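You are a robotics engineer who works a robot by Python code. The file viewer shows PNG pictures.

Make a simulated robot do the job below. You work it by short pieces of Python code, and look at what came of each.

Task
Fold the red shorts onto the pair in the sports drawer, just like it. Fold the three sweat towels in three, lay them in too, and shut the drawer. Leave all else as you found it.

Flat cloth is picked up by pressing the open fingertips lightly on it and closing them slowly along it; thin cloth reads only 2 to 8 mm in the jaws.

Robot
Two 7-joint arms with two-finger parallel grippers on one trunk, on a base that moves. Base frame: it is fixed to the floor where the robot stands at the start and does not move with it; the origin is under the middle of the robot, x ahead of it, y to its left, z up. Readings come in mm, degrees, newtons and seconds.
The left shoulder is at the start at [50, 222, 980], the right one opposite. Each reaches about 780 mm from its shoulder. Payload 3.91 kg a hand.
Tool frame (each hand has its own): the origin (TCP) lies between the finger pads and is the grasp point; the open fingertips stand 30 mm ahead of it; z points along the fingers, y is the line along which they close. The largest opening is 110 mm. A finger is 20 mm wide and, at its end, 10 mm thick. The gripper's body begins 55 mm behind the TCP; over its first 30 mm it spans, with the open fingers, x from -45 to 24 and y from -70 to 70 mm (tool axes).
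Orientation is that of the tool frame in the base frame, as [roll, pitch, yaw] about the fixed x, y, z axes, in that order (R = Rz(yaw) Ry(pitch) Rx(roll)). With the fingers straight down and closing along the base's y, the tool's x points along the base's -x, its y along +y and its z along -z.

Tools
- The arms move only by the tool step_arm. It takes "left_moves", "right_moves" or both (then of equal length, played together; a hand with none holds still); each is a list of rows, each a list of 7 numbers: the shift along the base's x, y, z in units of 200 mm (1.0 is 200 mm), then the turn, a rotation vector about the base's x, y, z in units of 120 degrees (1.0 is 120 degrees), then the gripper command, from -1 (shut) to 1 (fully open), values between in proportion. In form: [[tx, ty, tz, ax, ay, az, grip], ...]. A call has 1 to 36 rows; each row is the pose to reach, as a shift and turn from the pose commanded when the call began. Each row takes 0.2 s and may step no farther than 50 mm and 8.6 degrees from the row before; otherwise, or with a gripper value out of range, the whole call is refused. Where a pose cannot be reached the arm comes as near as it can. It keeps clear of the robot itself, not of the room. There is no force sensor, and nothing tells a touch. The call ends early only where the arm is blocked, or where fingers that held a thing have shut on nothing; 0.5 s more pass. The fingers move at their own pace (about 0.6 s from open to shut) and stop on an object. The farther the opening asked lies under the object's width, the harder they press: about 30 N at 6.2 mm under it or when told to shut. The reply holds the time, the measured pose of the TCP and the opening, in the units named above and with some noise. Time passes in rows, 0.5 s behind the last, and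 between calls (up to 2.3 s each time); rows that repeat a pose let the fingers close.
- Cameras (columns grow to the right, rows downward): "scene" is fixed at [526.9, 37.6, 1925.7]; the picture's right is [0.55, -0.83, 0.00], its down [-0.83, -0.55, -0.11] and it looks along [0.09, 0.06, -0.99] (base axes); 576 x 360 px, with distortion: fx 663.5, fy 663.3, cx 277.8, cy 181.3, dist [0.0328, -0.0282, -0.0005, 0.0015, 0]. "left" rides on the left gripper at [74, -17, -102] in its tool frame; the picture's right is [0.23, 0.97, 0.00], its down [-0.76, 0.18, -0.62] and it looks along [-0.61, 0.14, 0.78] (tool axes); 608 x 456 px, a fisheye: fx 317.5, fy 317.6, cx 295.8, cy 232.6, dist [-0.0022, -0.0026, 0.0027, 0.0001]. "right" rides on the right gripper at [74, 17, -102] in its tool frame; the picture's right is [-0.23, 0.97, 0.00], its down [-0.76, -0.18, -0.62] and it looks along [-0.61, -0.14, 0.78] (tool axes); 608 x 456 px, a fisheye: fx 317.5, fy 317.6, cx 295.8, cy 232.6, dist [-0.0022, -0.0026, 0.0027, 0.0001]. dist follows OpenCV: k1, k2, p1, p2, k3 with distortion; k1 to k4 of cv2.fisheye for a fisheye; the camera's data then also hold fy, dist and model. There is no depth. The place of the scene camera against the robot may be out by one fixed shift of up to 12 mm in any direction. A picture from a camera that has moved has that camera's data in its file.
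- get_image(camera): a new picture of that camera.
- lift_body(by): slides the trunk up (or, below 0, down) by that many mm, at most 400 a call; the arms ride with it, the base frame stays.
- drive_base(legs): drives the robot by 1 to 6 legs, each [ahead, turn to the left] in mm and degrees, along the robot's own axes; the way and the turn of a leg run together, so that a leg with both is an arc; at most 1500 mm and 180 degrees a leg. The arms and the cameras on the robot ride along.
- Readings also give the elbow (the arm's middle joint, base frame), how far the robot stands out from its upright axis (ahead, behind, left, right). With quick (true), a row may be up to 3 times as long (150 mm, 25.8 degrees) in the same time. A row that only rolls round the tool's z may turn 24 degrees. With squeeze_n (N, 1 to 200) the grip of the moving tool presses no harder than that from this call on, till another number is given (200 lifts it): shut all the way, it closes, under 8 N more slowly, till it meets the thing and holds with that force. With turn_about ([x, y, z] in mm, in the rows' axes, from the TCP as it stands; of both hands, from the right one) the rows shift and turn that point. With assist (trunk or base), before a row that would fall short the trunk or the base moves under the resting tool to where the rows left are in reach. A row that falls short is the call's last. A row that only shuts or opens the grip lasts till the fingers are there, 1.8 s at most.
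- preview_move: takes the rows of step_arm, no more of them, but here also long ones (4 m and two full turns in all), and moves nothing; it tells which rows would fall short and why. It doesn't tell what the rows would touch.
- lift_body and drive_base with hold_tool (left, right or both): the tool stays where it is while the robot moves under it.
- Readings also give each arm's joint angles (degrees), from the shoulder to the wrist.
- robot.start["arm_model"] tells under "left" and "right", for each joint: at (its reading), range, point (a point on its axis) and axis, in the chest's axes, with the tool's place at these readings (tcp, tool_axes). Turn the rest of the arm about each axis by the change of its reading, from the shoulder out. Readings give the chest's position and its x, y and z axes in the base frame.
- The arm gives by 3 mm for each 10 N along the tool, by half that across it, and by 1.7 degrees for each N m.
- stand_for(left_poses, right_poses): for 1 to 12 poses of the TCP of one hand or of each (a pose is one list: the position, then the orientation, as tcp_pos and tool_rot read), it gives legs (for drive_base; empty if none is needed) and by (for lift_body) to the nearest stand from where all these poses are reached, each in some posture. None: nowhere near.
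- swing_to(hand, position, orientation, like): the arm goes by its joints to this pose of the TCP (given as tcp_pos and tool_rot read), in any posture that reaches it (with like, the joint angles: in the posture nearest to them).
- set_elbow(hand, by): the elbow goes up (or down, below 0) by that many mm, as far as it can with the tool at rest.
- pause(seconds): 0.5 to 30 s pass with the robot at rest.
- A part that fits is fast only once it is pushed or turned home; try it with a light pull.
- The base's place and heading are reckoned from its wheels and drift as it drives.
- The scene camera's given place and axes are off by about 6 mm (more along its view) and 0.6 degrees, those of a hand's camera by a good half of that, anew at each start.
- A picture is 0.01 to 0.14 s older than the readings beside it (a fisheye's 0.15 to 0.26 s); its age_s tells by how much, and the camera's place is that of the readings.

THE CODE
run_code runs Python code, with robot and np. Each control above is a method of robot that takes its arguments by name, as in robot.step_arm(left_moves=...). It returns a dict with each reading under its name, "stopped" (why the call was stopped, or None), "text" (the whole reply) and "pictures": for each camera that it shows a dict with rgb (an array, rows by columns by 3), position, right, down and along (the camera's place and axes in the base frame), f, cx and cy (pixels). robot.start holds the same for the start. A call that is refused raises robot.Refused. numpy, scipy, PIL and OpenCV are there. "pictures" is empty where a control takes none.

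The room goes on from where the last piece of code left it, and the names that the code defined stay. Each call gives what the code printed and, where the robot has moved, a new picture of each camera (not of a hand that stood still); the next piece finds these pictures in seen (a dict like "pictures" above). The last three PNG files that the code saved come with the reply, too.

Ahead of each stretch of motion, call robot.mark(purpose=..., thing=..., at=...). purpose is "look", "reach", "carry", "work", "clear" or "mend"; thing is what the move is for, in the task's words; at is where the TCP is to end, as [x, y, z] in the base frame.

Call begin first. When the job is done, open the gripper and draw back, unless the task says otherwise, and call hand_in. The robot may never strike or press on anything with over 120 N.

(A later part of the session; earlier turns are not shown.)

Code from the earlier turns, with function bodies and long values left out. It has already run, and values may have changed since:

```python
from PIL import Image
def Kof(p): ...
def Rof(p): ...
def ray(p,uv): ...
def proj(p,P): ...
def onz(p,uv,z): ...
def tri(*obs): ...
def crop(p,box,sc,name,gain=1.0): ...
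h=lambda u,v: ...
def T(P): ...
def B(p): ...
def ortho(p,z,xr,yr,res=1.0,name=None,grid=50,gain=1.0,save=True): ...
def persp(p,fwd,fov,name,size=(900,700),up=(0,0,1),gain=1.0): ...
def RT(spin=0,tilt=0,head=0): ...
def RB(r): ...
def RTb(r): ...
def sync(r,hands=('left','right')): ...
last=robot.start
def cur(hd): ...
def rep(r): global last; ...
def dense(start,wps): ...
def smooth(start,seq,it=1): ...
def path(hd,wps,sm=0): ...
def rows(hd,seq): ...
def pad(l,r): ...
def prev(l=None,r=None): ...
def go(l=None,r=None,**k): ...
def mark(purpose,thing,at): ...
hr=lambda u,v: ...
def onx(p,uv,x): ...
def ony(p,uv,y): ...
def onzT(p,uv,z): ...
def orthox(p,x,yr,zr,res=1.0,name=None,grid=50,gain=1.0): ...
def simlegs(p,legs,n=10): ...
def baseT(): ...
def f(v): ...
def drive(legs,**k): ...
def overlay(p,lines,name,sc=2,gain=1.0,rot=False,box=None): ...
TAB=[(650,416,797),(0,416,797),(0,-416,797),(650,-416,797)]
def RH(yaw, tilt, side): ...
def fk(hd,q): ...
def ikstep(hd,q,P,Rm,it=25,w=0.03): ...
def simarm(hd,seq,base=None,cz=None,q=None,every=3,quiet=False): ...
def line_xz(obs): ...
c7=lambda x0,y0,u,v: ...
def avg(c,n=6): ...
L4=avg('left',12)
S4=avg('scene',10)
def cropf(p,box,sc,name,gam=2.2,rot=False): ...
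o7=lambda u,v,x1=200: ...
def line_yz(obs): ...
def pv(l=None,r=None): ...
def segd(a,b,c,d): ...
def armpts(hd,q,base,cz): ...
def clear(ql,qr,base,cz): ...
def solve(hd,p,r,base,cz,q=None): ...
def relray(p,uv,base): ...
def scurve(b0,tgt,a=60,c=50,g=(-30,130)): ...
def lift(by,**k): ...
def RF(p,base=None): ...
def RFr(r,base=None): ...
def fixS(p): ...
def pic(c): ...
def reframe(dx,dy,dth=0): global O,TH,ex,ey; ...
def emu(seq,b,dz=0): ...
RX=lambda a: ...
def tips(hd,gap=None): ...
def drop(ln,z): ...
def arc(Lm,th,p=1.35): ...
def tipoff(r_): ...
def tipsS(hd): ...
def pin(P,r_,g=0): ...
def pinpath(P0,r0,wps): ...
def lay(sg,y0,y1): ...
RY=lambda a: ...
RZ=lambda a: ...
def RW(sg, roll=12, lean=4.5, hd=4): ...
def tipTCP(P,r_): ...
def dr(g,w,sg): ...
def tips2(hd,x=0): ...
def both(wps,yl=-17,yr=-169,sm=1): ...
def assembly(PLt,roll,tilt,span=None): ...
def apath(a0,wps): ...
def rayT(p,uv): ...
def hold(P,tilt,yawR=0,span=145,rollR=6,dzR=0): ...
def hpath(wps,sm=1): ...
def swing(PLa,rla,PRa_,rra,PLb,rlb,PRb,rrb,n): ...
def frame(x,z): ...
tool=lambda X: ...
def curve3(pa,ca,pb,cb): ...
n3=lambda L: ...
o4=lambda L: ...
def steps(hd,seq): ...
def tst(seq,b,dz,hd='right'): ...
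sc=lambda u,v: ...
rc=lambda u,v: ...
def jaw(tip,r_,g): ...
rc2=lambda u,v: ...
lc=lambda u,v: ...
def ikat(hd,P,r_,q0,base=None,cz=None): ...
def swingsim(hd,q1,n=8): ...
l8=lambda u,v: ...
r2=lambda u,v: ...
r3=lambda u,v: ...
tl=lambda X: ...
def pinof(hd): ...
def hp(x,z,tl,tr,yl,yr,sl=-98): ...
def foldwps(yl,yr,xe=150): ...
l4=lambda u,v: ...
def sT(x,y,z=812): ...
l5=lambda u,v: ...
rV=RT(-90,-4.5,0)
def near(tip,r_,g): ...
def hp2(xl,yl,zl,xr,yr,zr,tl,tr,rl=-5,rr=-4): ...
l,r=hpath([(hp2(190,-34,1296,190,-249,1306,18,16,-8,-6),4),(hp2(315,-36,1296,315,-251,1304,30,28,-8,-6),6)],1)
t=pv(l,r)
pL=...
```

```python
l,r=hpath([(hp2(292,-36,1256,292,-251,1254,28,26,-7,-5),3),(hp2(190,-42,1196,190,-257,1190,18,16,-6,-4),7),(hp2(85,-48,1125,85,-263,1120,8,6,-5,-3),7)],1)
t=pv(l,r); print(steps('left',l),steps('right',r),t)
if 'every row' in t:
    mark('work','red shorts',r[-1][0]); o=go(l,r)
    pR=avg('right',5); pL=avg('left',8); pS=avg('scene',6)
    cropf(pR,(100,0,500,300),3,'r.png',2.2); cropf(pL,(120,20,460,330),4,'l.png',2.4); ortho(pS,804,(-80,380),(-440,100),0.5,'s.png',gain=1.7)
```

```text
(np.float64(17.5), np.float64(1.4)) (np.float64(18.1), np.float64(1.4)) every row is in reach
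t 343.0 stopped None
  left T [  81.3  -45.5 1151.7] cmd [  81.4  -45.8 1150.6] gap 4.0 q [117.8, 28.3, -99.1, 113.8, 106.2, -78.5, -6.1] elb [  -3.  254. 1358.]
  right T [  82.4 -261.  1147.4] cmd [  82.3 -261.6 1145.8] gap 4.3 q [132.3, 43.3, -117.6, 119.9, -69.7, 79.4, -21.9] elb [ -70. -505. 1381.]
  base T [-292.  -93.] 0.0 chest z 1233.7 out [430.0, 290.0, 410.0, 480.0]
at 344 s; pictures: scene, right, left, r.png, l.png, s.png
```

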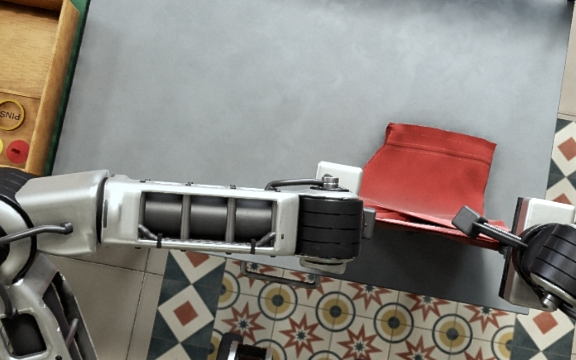

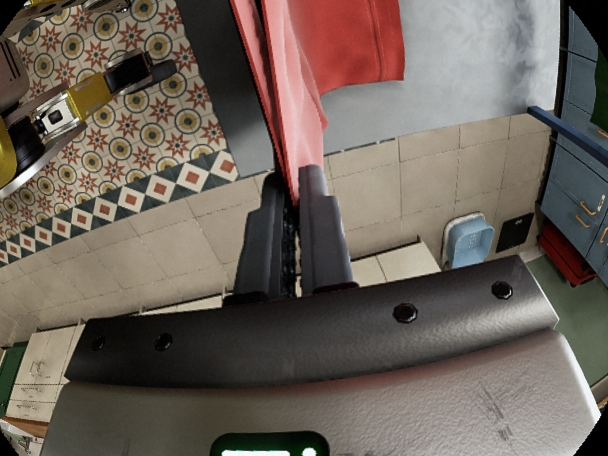

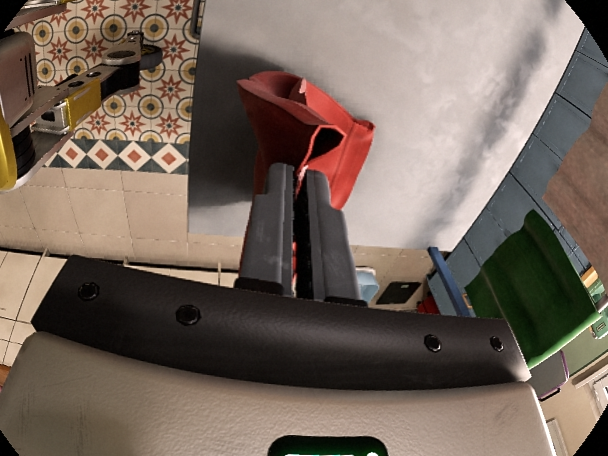

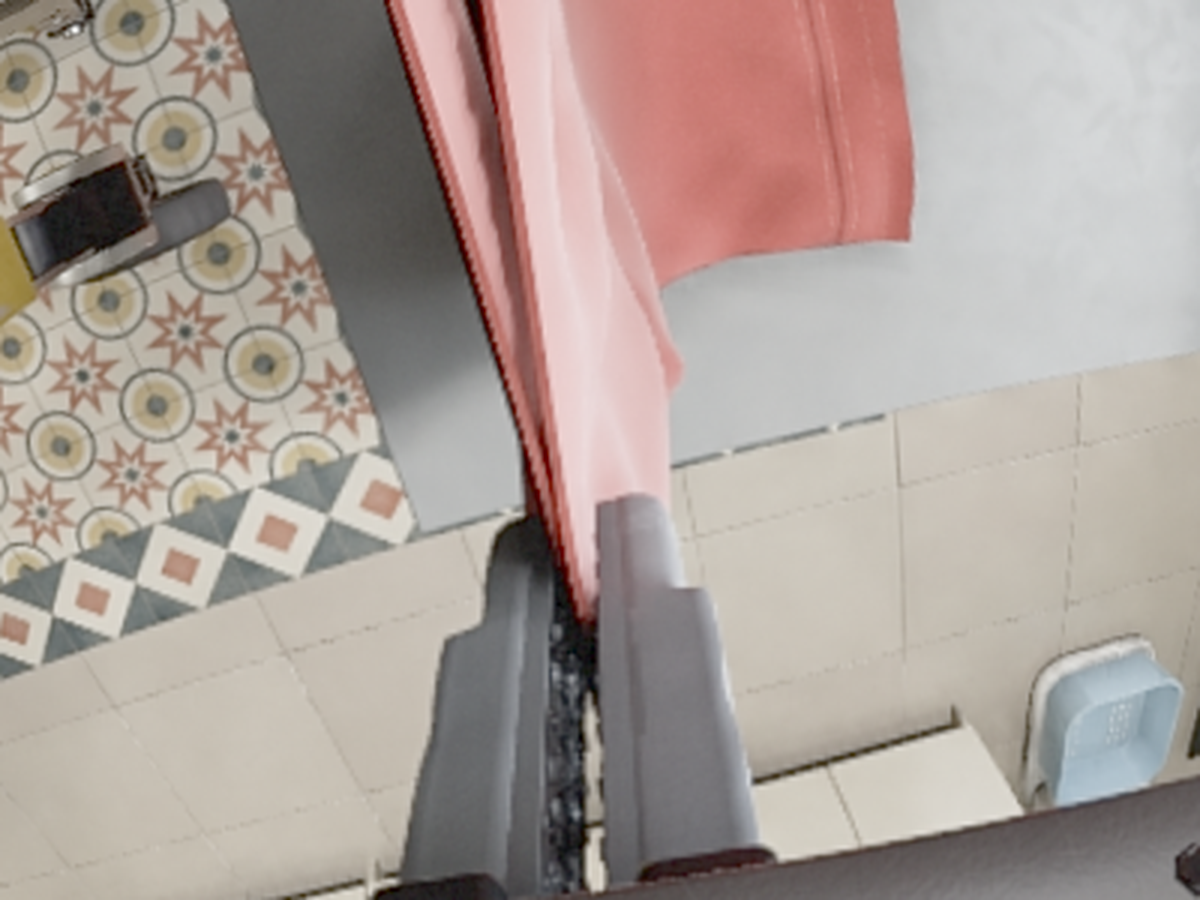

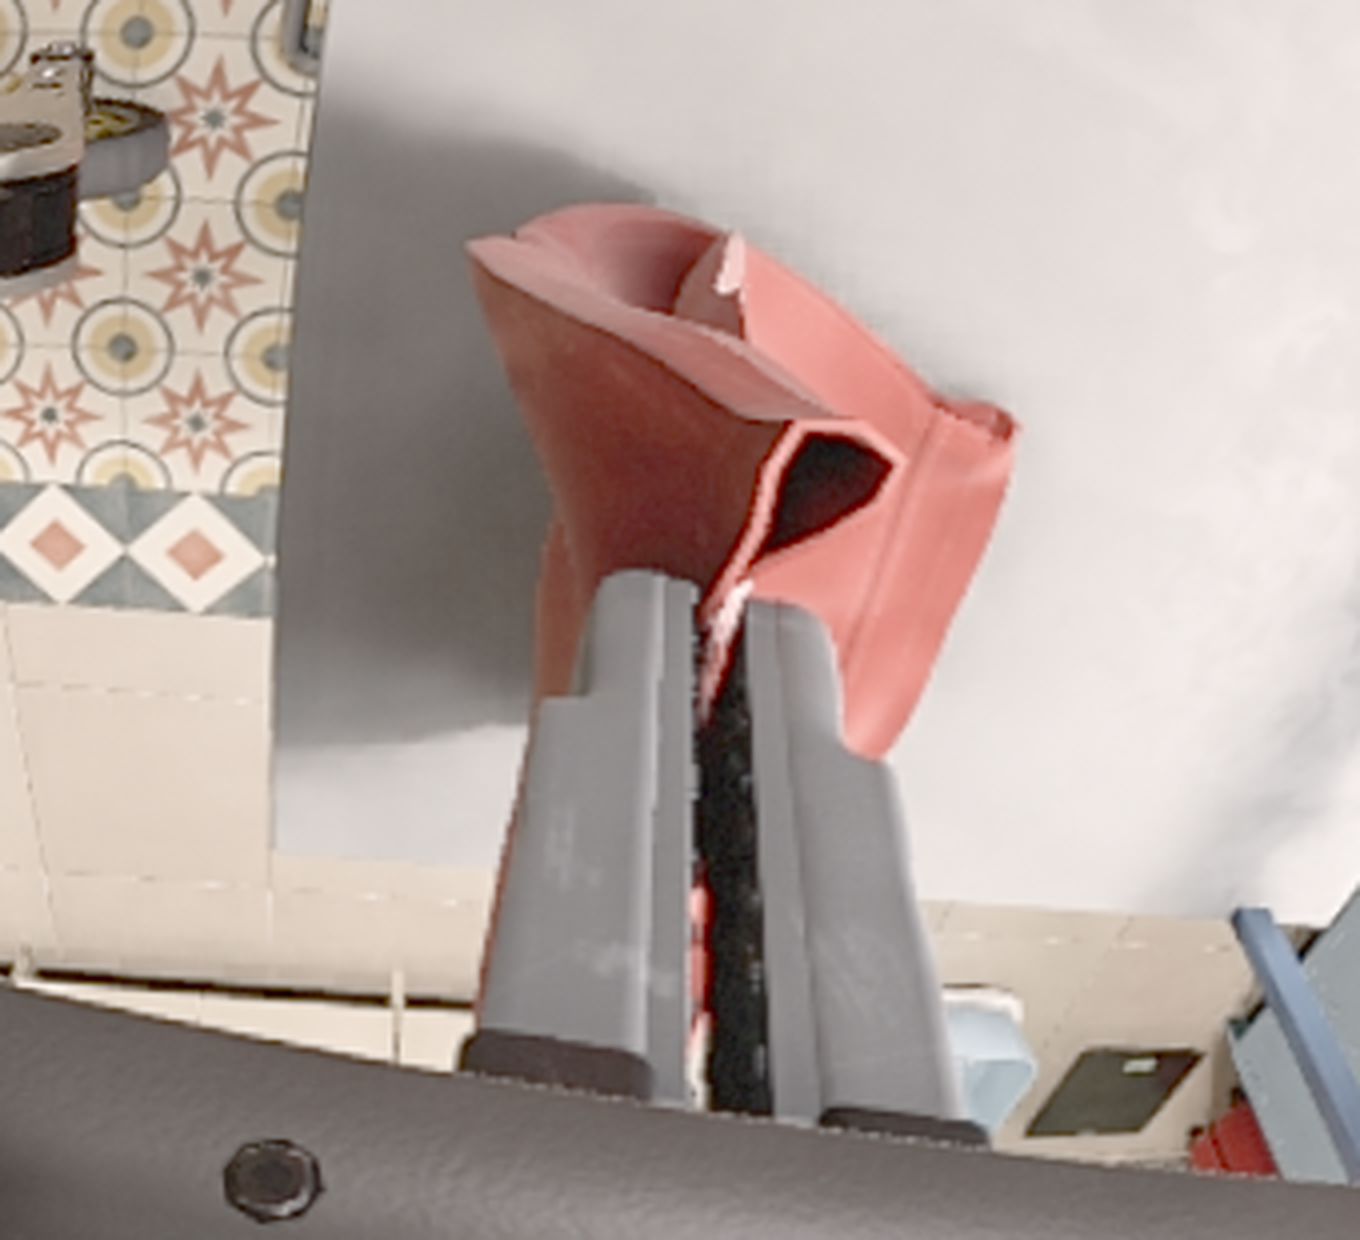

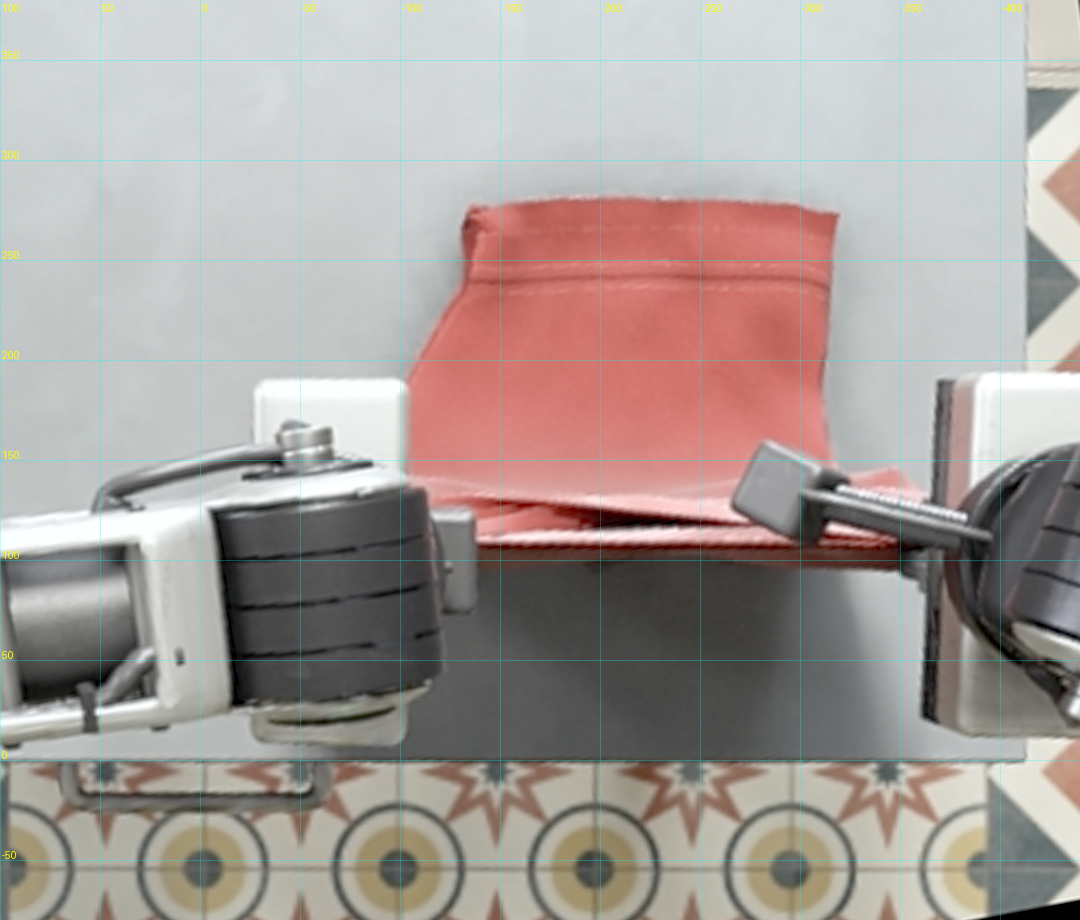

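```python
yl,yr=-46,-261
l,r=hpath([(hp2(38,yl,1120,34,yr,1118,2,0,-5,-3),3),(hp2(-12,yl,1058,-16,yr,1056,-5,-6),4),(hp2(-42,yl,1002,-45,yr,1000,-10,-10),3),(hp2(-2,yl,980,-5,yr,978,-14,-14),2),
  (hp2(60,yl,940,57,yr,938,-20,-20),3),(hp2(108,yl,885,105,yr,885,-25,-25),3),(hp2(136,yl,818,132,yr,824,-28,-28),4)],1)
t=pv(l,r); print(steps('left',l),steps('right',r),t)
if 'every row' in t:
    mark('work','red shorts',r[-1][0]); o=go(l,r)
    pR=avg('right',5); pL=avg('left',8); pS=avg('scene',6)
    cropf(pR,(0,0,608,456),2,'r.png',2.0); cropf(pL,(0,0,608,456),2,'l.png',2.0); ortho(pS,812,(-100,330),(-420,80),0.42,'s.png',gain=1.7)
```

```text
(np.float64(25.5), np.float64(2.0)) (np.float64(25.5), np.float64(2.0)) every row is in reach
t 348.7 stopped None
  left T [147.8 -44.9 842.8] cmd [148.2 -44.  840.9] gap 4.3 q [73.0, 4.8, -109.6, 46.7, 114.4, -81.2, -53.8] elb [  38.  137. 1140.]
  right T [ 142.5 -258.9  849.2] cmd [ 144.2 -259.4  846.9] gap 4.3 q [82.3, 17.0, -125.5, 60.0, -61.2, 78.3, -54.5] elb [  41. -386. 1183.]
  base T [-292.  -93.] 0.0 chest z 1233.3 out [590.0, 290.0, 300.0, 370.0]
at 349 s; pictures: scene, right, left, r.png, l.png, s.png
```

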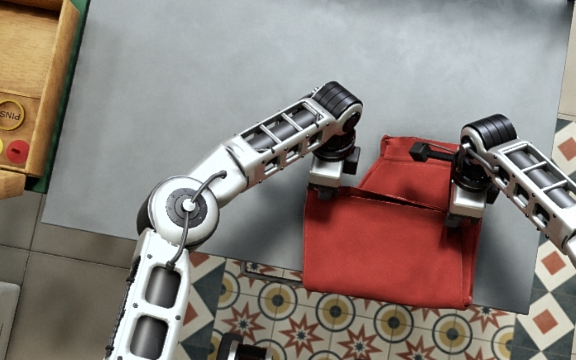

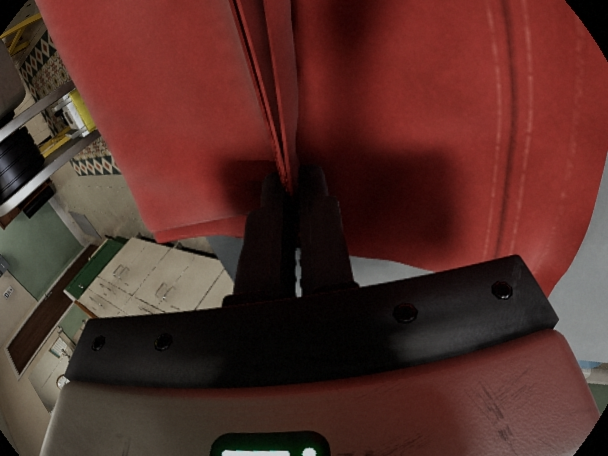

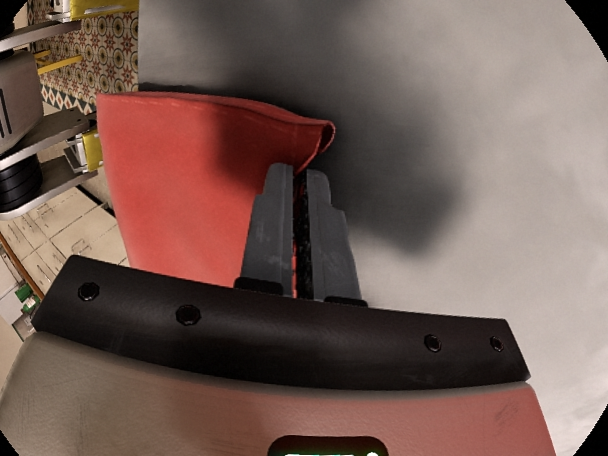

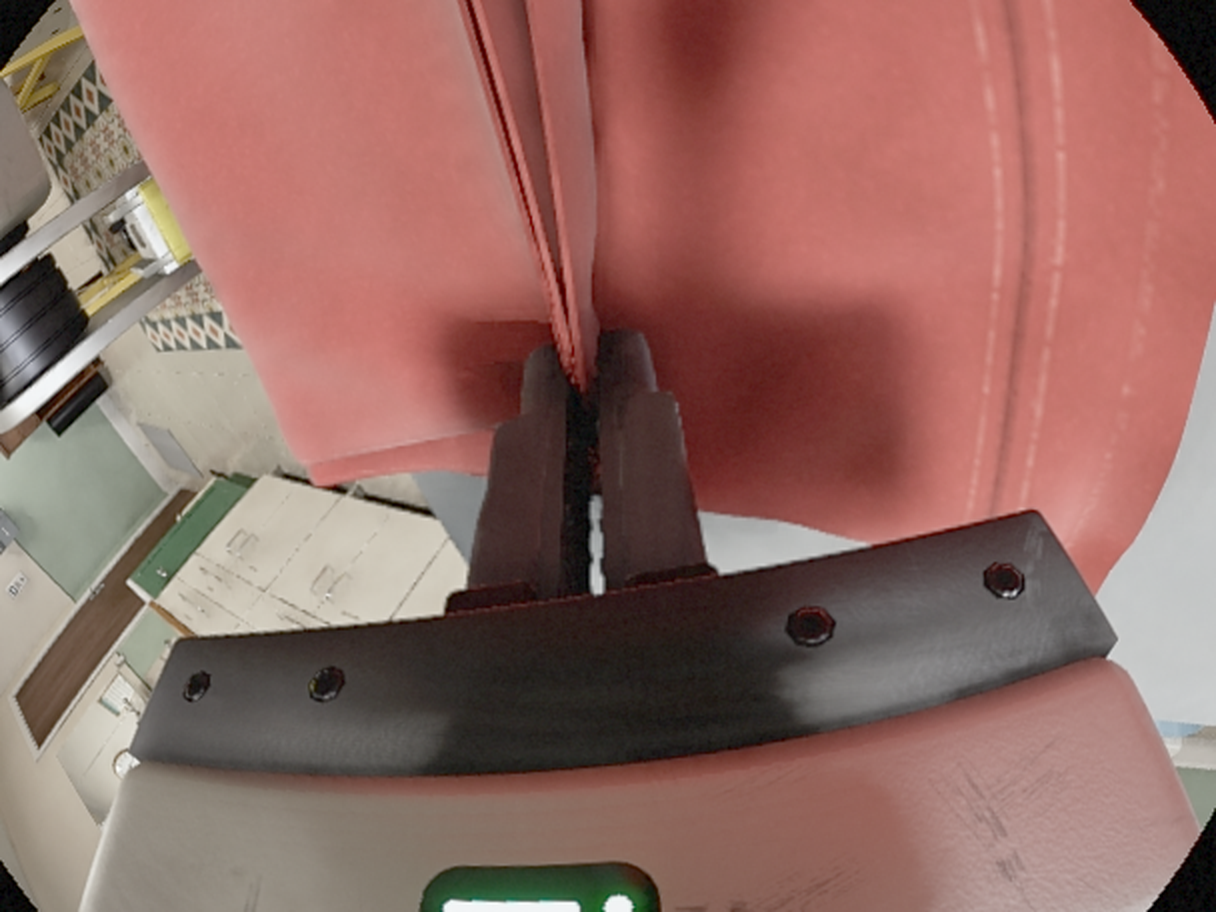

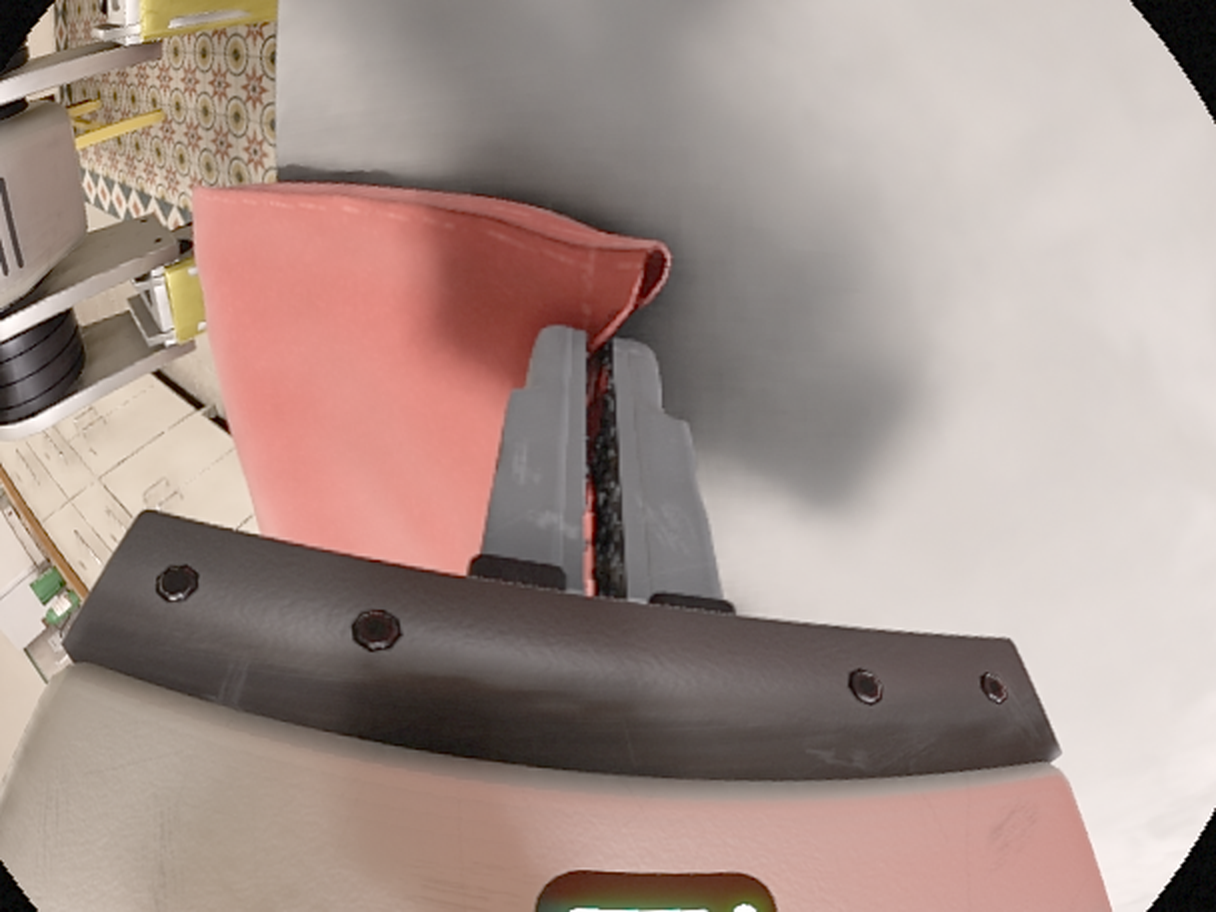

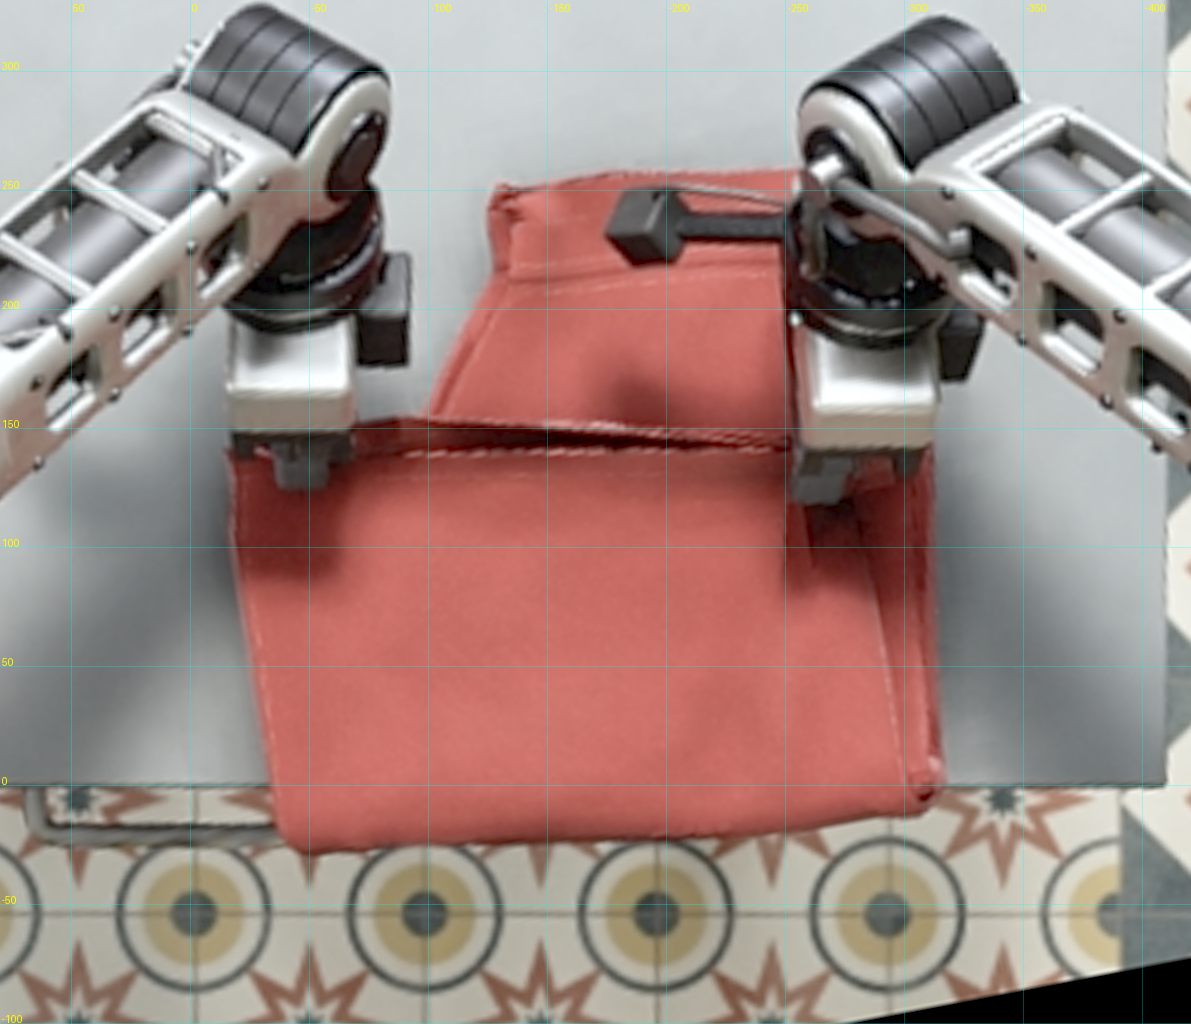

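```python
l,r=hpath([(hp2(154,yl+2,832,150,yr,838,-28,-28),2),(hp2(170,yl+4,815,166,yr,822,-28,-28),3)],1)
t=pv(l,r); print(steps('left',l),steps('right',r),t)
if 'every row' in t:
    mark('work','red shorts',r[-1][0]); o=go(l,r)
    pS=avg('scene',6); ortho(pS,812,(-100,330),(-420,80),0.42,'s.png',gain=1.7)
```

```text
(np.float64(11.4), np.float64(0.0)) (np.float64(11.4), np.float64(0.0)) every row is in reach
t 350.2 stopped None
  left T [181.6 -42.2 840.2] cmd [182.2 -40.  837.9] gap 4.3 q [69.4, -6.3, -107.9, 19.7, 114.5, -88.7, -67.3] elb [  28.   79. 1124.]
  right T [ 176.2 -257.5  846.9] cmd [ 178.2 -259.4  844.9] gap 4.3 q [78.5, 10.8, -123.7, 43.3, -59.9, 83.8, -62.3] elb [  43. -353. 1163.]
  base T [-292.  -93.] 0.0 chest z 1233.3 out [620.0, 290.0, 290.0, 330.0]
at 350 s; pictures: scene, right, left, s.png
```

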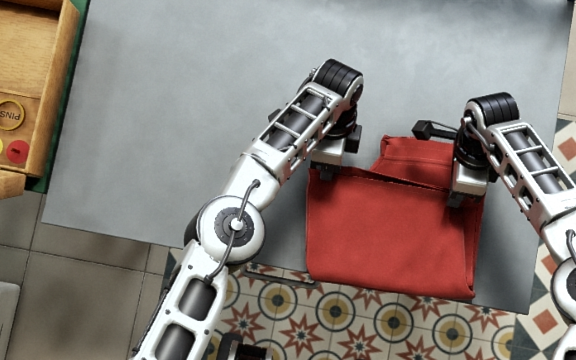

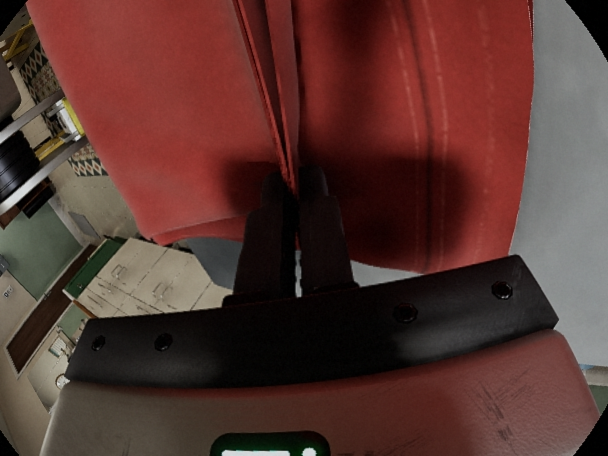

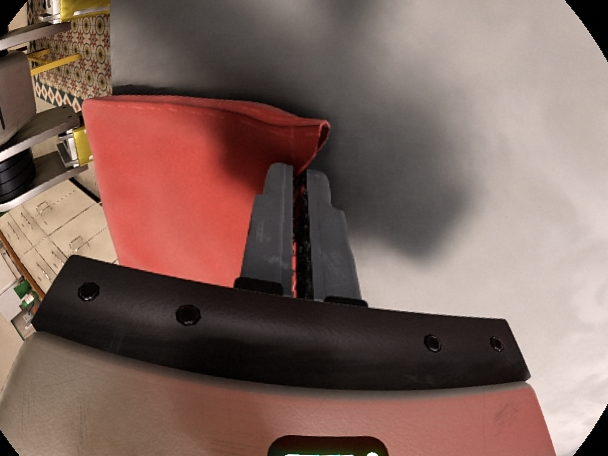

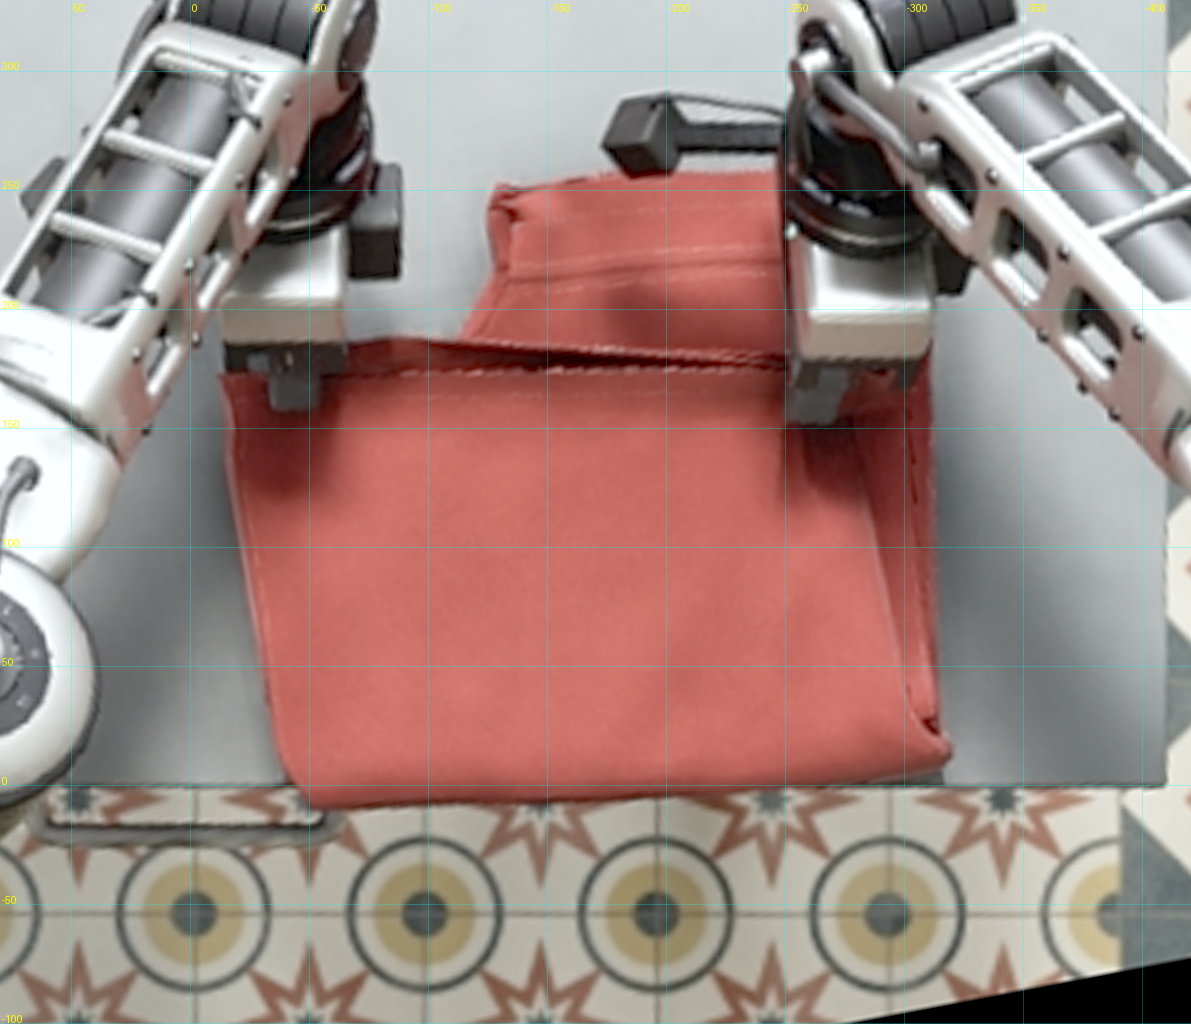

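```python
def rel(hd,y,z):
    r1=RX(-4)*RT(-90,-22,0); r2=RX(-3)*RT(-90,-10,0)
    return [(*pin((176,y,z+2),RX(-4)*RT(-90,-27,0),20),2),(*pin((196,y,z+4),r1,28),2),(*pin((205,y,z+45),r2,34),2),(*pin((170,y+(30 if hd=='left' else -15),1010),RT(-90,20,0),50),5)]
l=path('left',rel('left',-42,815),0); r=path('right',rel('right',-261,822),0)
t=pv(l,r); print(steps('left',l),steps('right',r),t)
if 'every row' in t:
    mark('clear','red shorts',r[-1][0]); o=go(l,r)
    pS=avg('scene',6); ortho(pS,812,(-100,330),(-420,80),0.42,'s.png',gain=1.7)
```

```text
(np.float64(31.8), np.float64(6.0)) (np.float64(30.2), np.float64(6.0)) every row is in reach
t 352.9 stopped None
  left T [ 161.2  -10.5 1034.8] cmd [ 161.1  -12.  1034.4] gap 50.0 q [112.8, 25.0, -120.0, 109.9, 82.0, -62.1, -3.3] elb [  15.  241. 1330.]
  right T [ 160.3 -276.6 1036.5] cmd [ 161.1 -276.  1034.4] gap 50.4 q [116.1, 44.2, -125.2, 116.9, -101.6, 60.6, -15.3] elb [ -38. -510. 1321.]
  base T [-292.  -93.] 0.0 chest z 1232.1 out [500.0, 290.0, 400.0, 490.0]
at 353 s; pictures: scene, right, left, s.png
```

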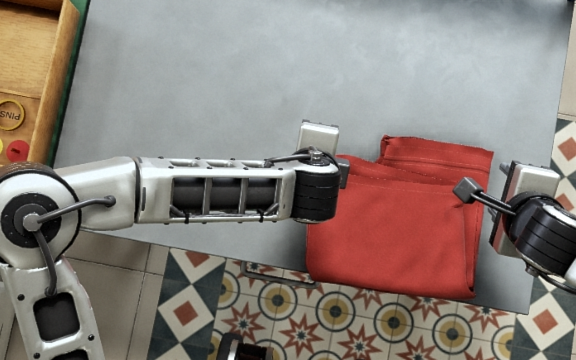

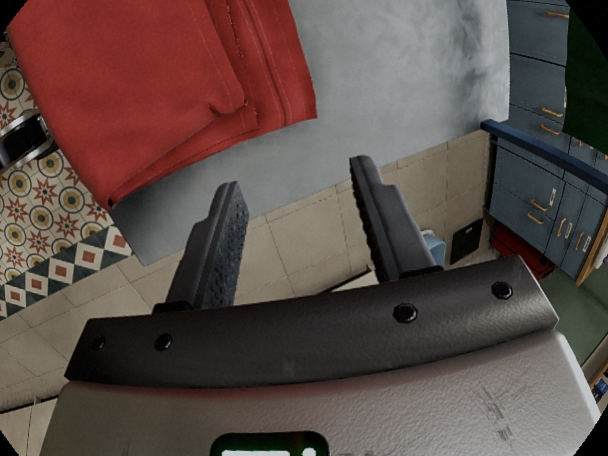

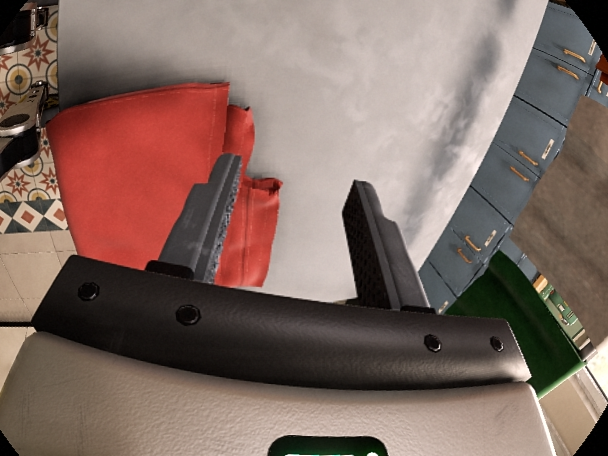

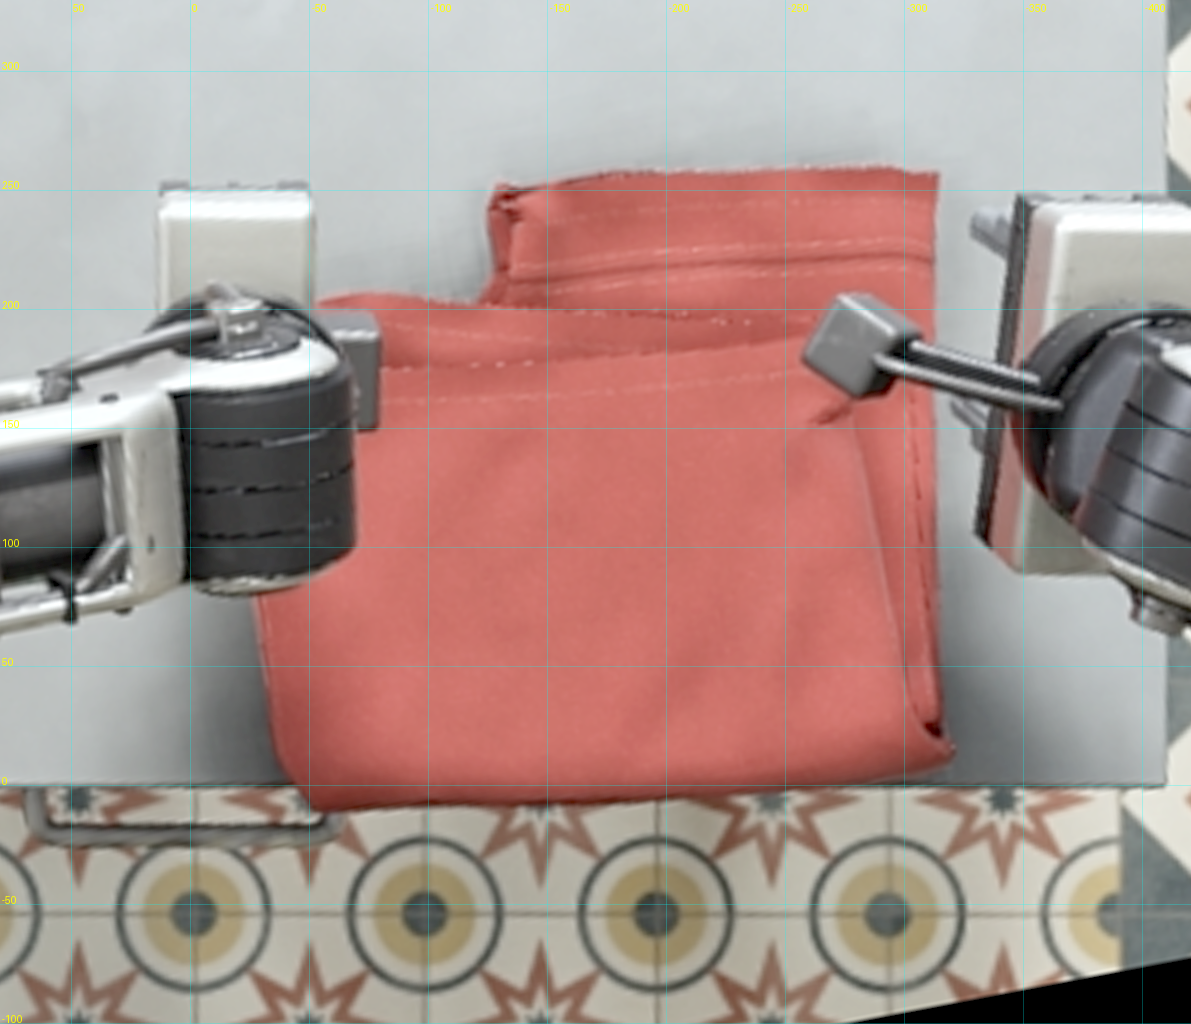

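```python
pS=avg('scene',6); pL=avg('left',3); pR=avg('right',3)
overlay(pS,tips2('right')+tips2('left')+TAB,'s.png',2,1.4)
ortho(pS,810,(-450,450),(-450,450),1.0,'o.png',gain=1.4)
Image.fromarray(np.hstack([pL['rgb'],pR['rgb']])).save('h.png')
print(last['text']); print(baseT())
```

```text
t: 352.9
left_tcp_pos: [656.6, 76.5, 1034.8]
left_tool_rot: [160.0, 0.1, 113.4]
left_finger_gap: 50.0
left_joint angles: [112.8, 25.0, -120.0, 109.9, 82.0, -62.1, -3.3]
left_elbow: [424.0, 251.0, 1330.0]
right_tcp_pos: [759.6, -168.8, 1036.5]
right_tool_rot: [159.4, 0.1, 112.7]
right_finger_gap: 50.4
right_joint angles: [116.1, 44.2, -125.2, 116.9, -101.6, 60.6, -15.3]
right_elbow: [668.0, -461.0, 1321.0]
left joints allow a turn about the tool's z of: [170.0, -180.0]
right joints allow a turn about the tool's z of: [190.0, -150.0]
trunk travel left (down, up): [-475.0, 7.0]
robot x, y, heading: [271.3, -176.6, 23.0]
stands out: [500.0, 290.0, 400.0, 490.0]
chest position: [268.7, -175.9, 1232.1]
chest axes: [[0.921, 0.3896, -0.0001], [-0.3896, 0.921, -0.0001], [0.0001, 0.0002, 1.0]]
(np.float64(-292.30884217956884), np.float64(-93.07396476798253), np.float64(0.0164404509606193))
at 353 s; pictures: s.png, o.png, h.png
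```

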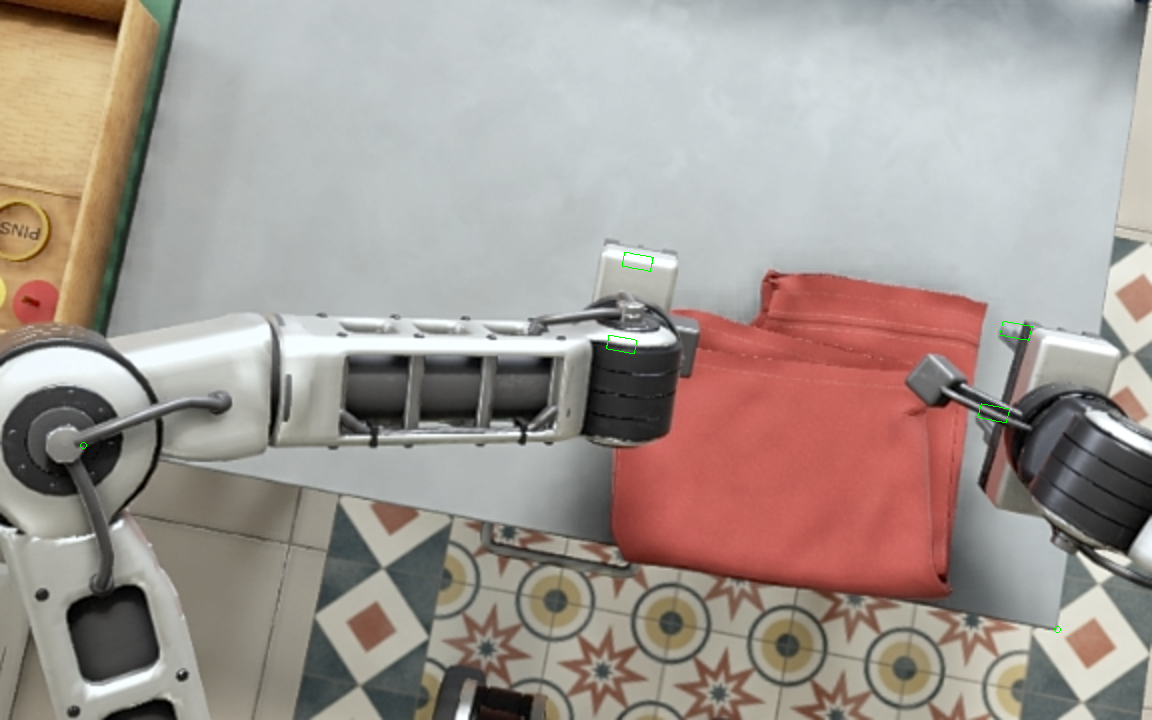

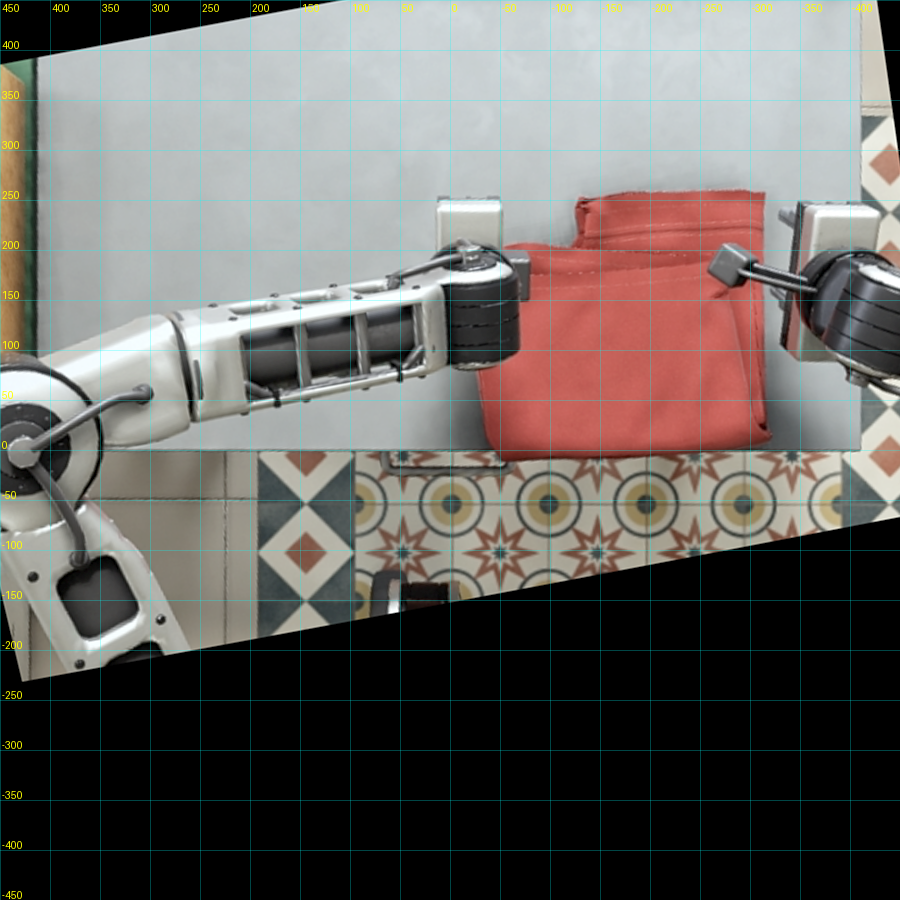

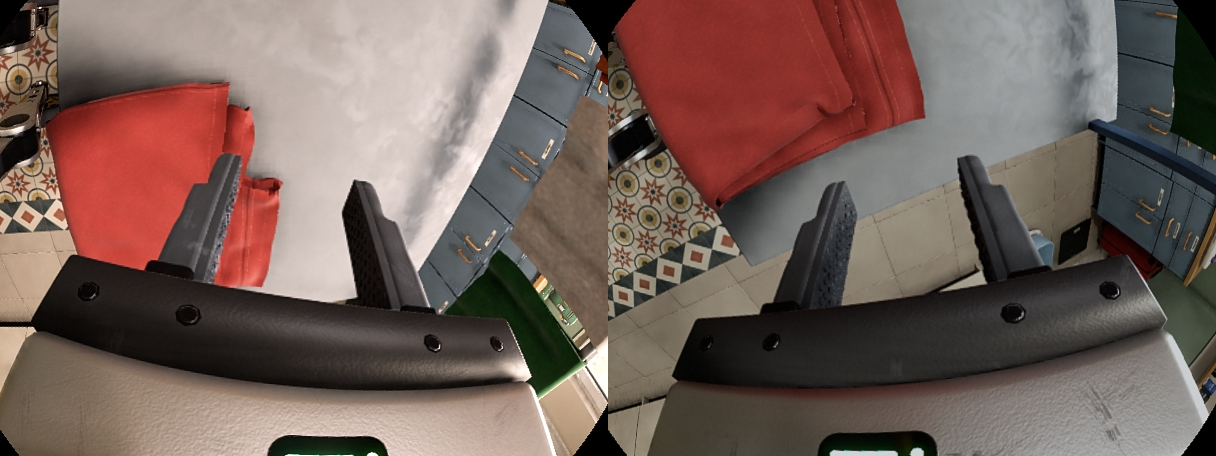

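```python
cropf(S4,(0,0,576,360),2,'a.png',2.0)
cropf(L4,(0,0,608,456),2,'b.png',2.2)
ortho(S4,695,(-450,100),(-400,400),0.8,'c.png',gain=2.2)
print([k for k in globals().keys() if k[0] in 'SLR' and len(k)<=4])
```

```text
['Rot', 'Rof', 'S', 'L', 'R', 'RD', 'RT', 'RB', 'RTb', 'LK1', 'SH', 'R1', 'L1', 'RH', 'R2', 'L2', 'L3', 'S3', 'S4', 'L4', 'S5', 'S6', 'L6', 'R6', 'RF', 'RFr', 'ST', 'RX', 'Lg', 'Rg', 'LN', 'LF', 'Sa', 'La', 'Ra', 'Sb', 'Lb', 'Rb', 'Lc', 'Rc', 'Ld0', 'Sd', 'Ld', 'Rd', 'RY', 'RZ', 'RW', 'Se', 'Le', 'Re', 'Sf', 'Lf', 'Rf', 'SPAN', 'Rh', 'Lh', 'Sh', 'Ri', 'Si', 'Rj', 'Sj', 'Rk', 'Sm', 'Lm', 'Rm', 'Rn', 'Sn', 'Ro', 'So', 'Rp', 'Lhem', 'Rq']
at 353 s; pictures: a.png, b.png, c.png
```

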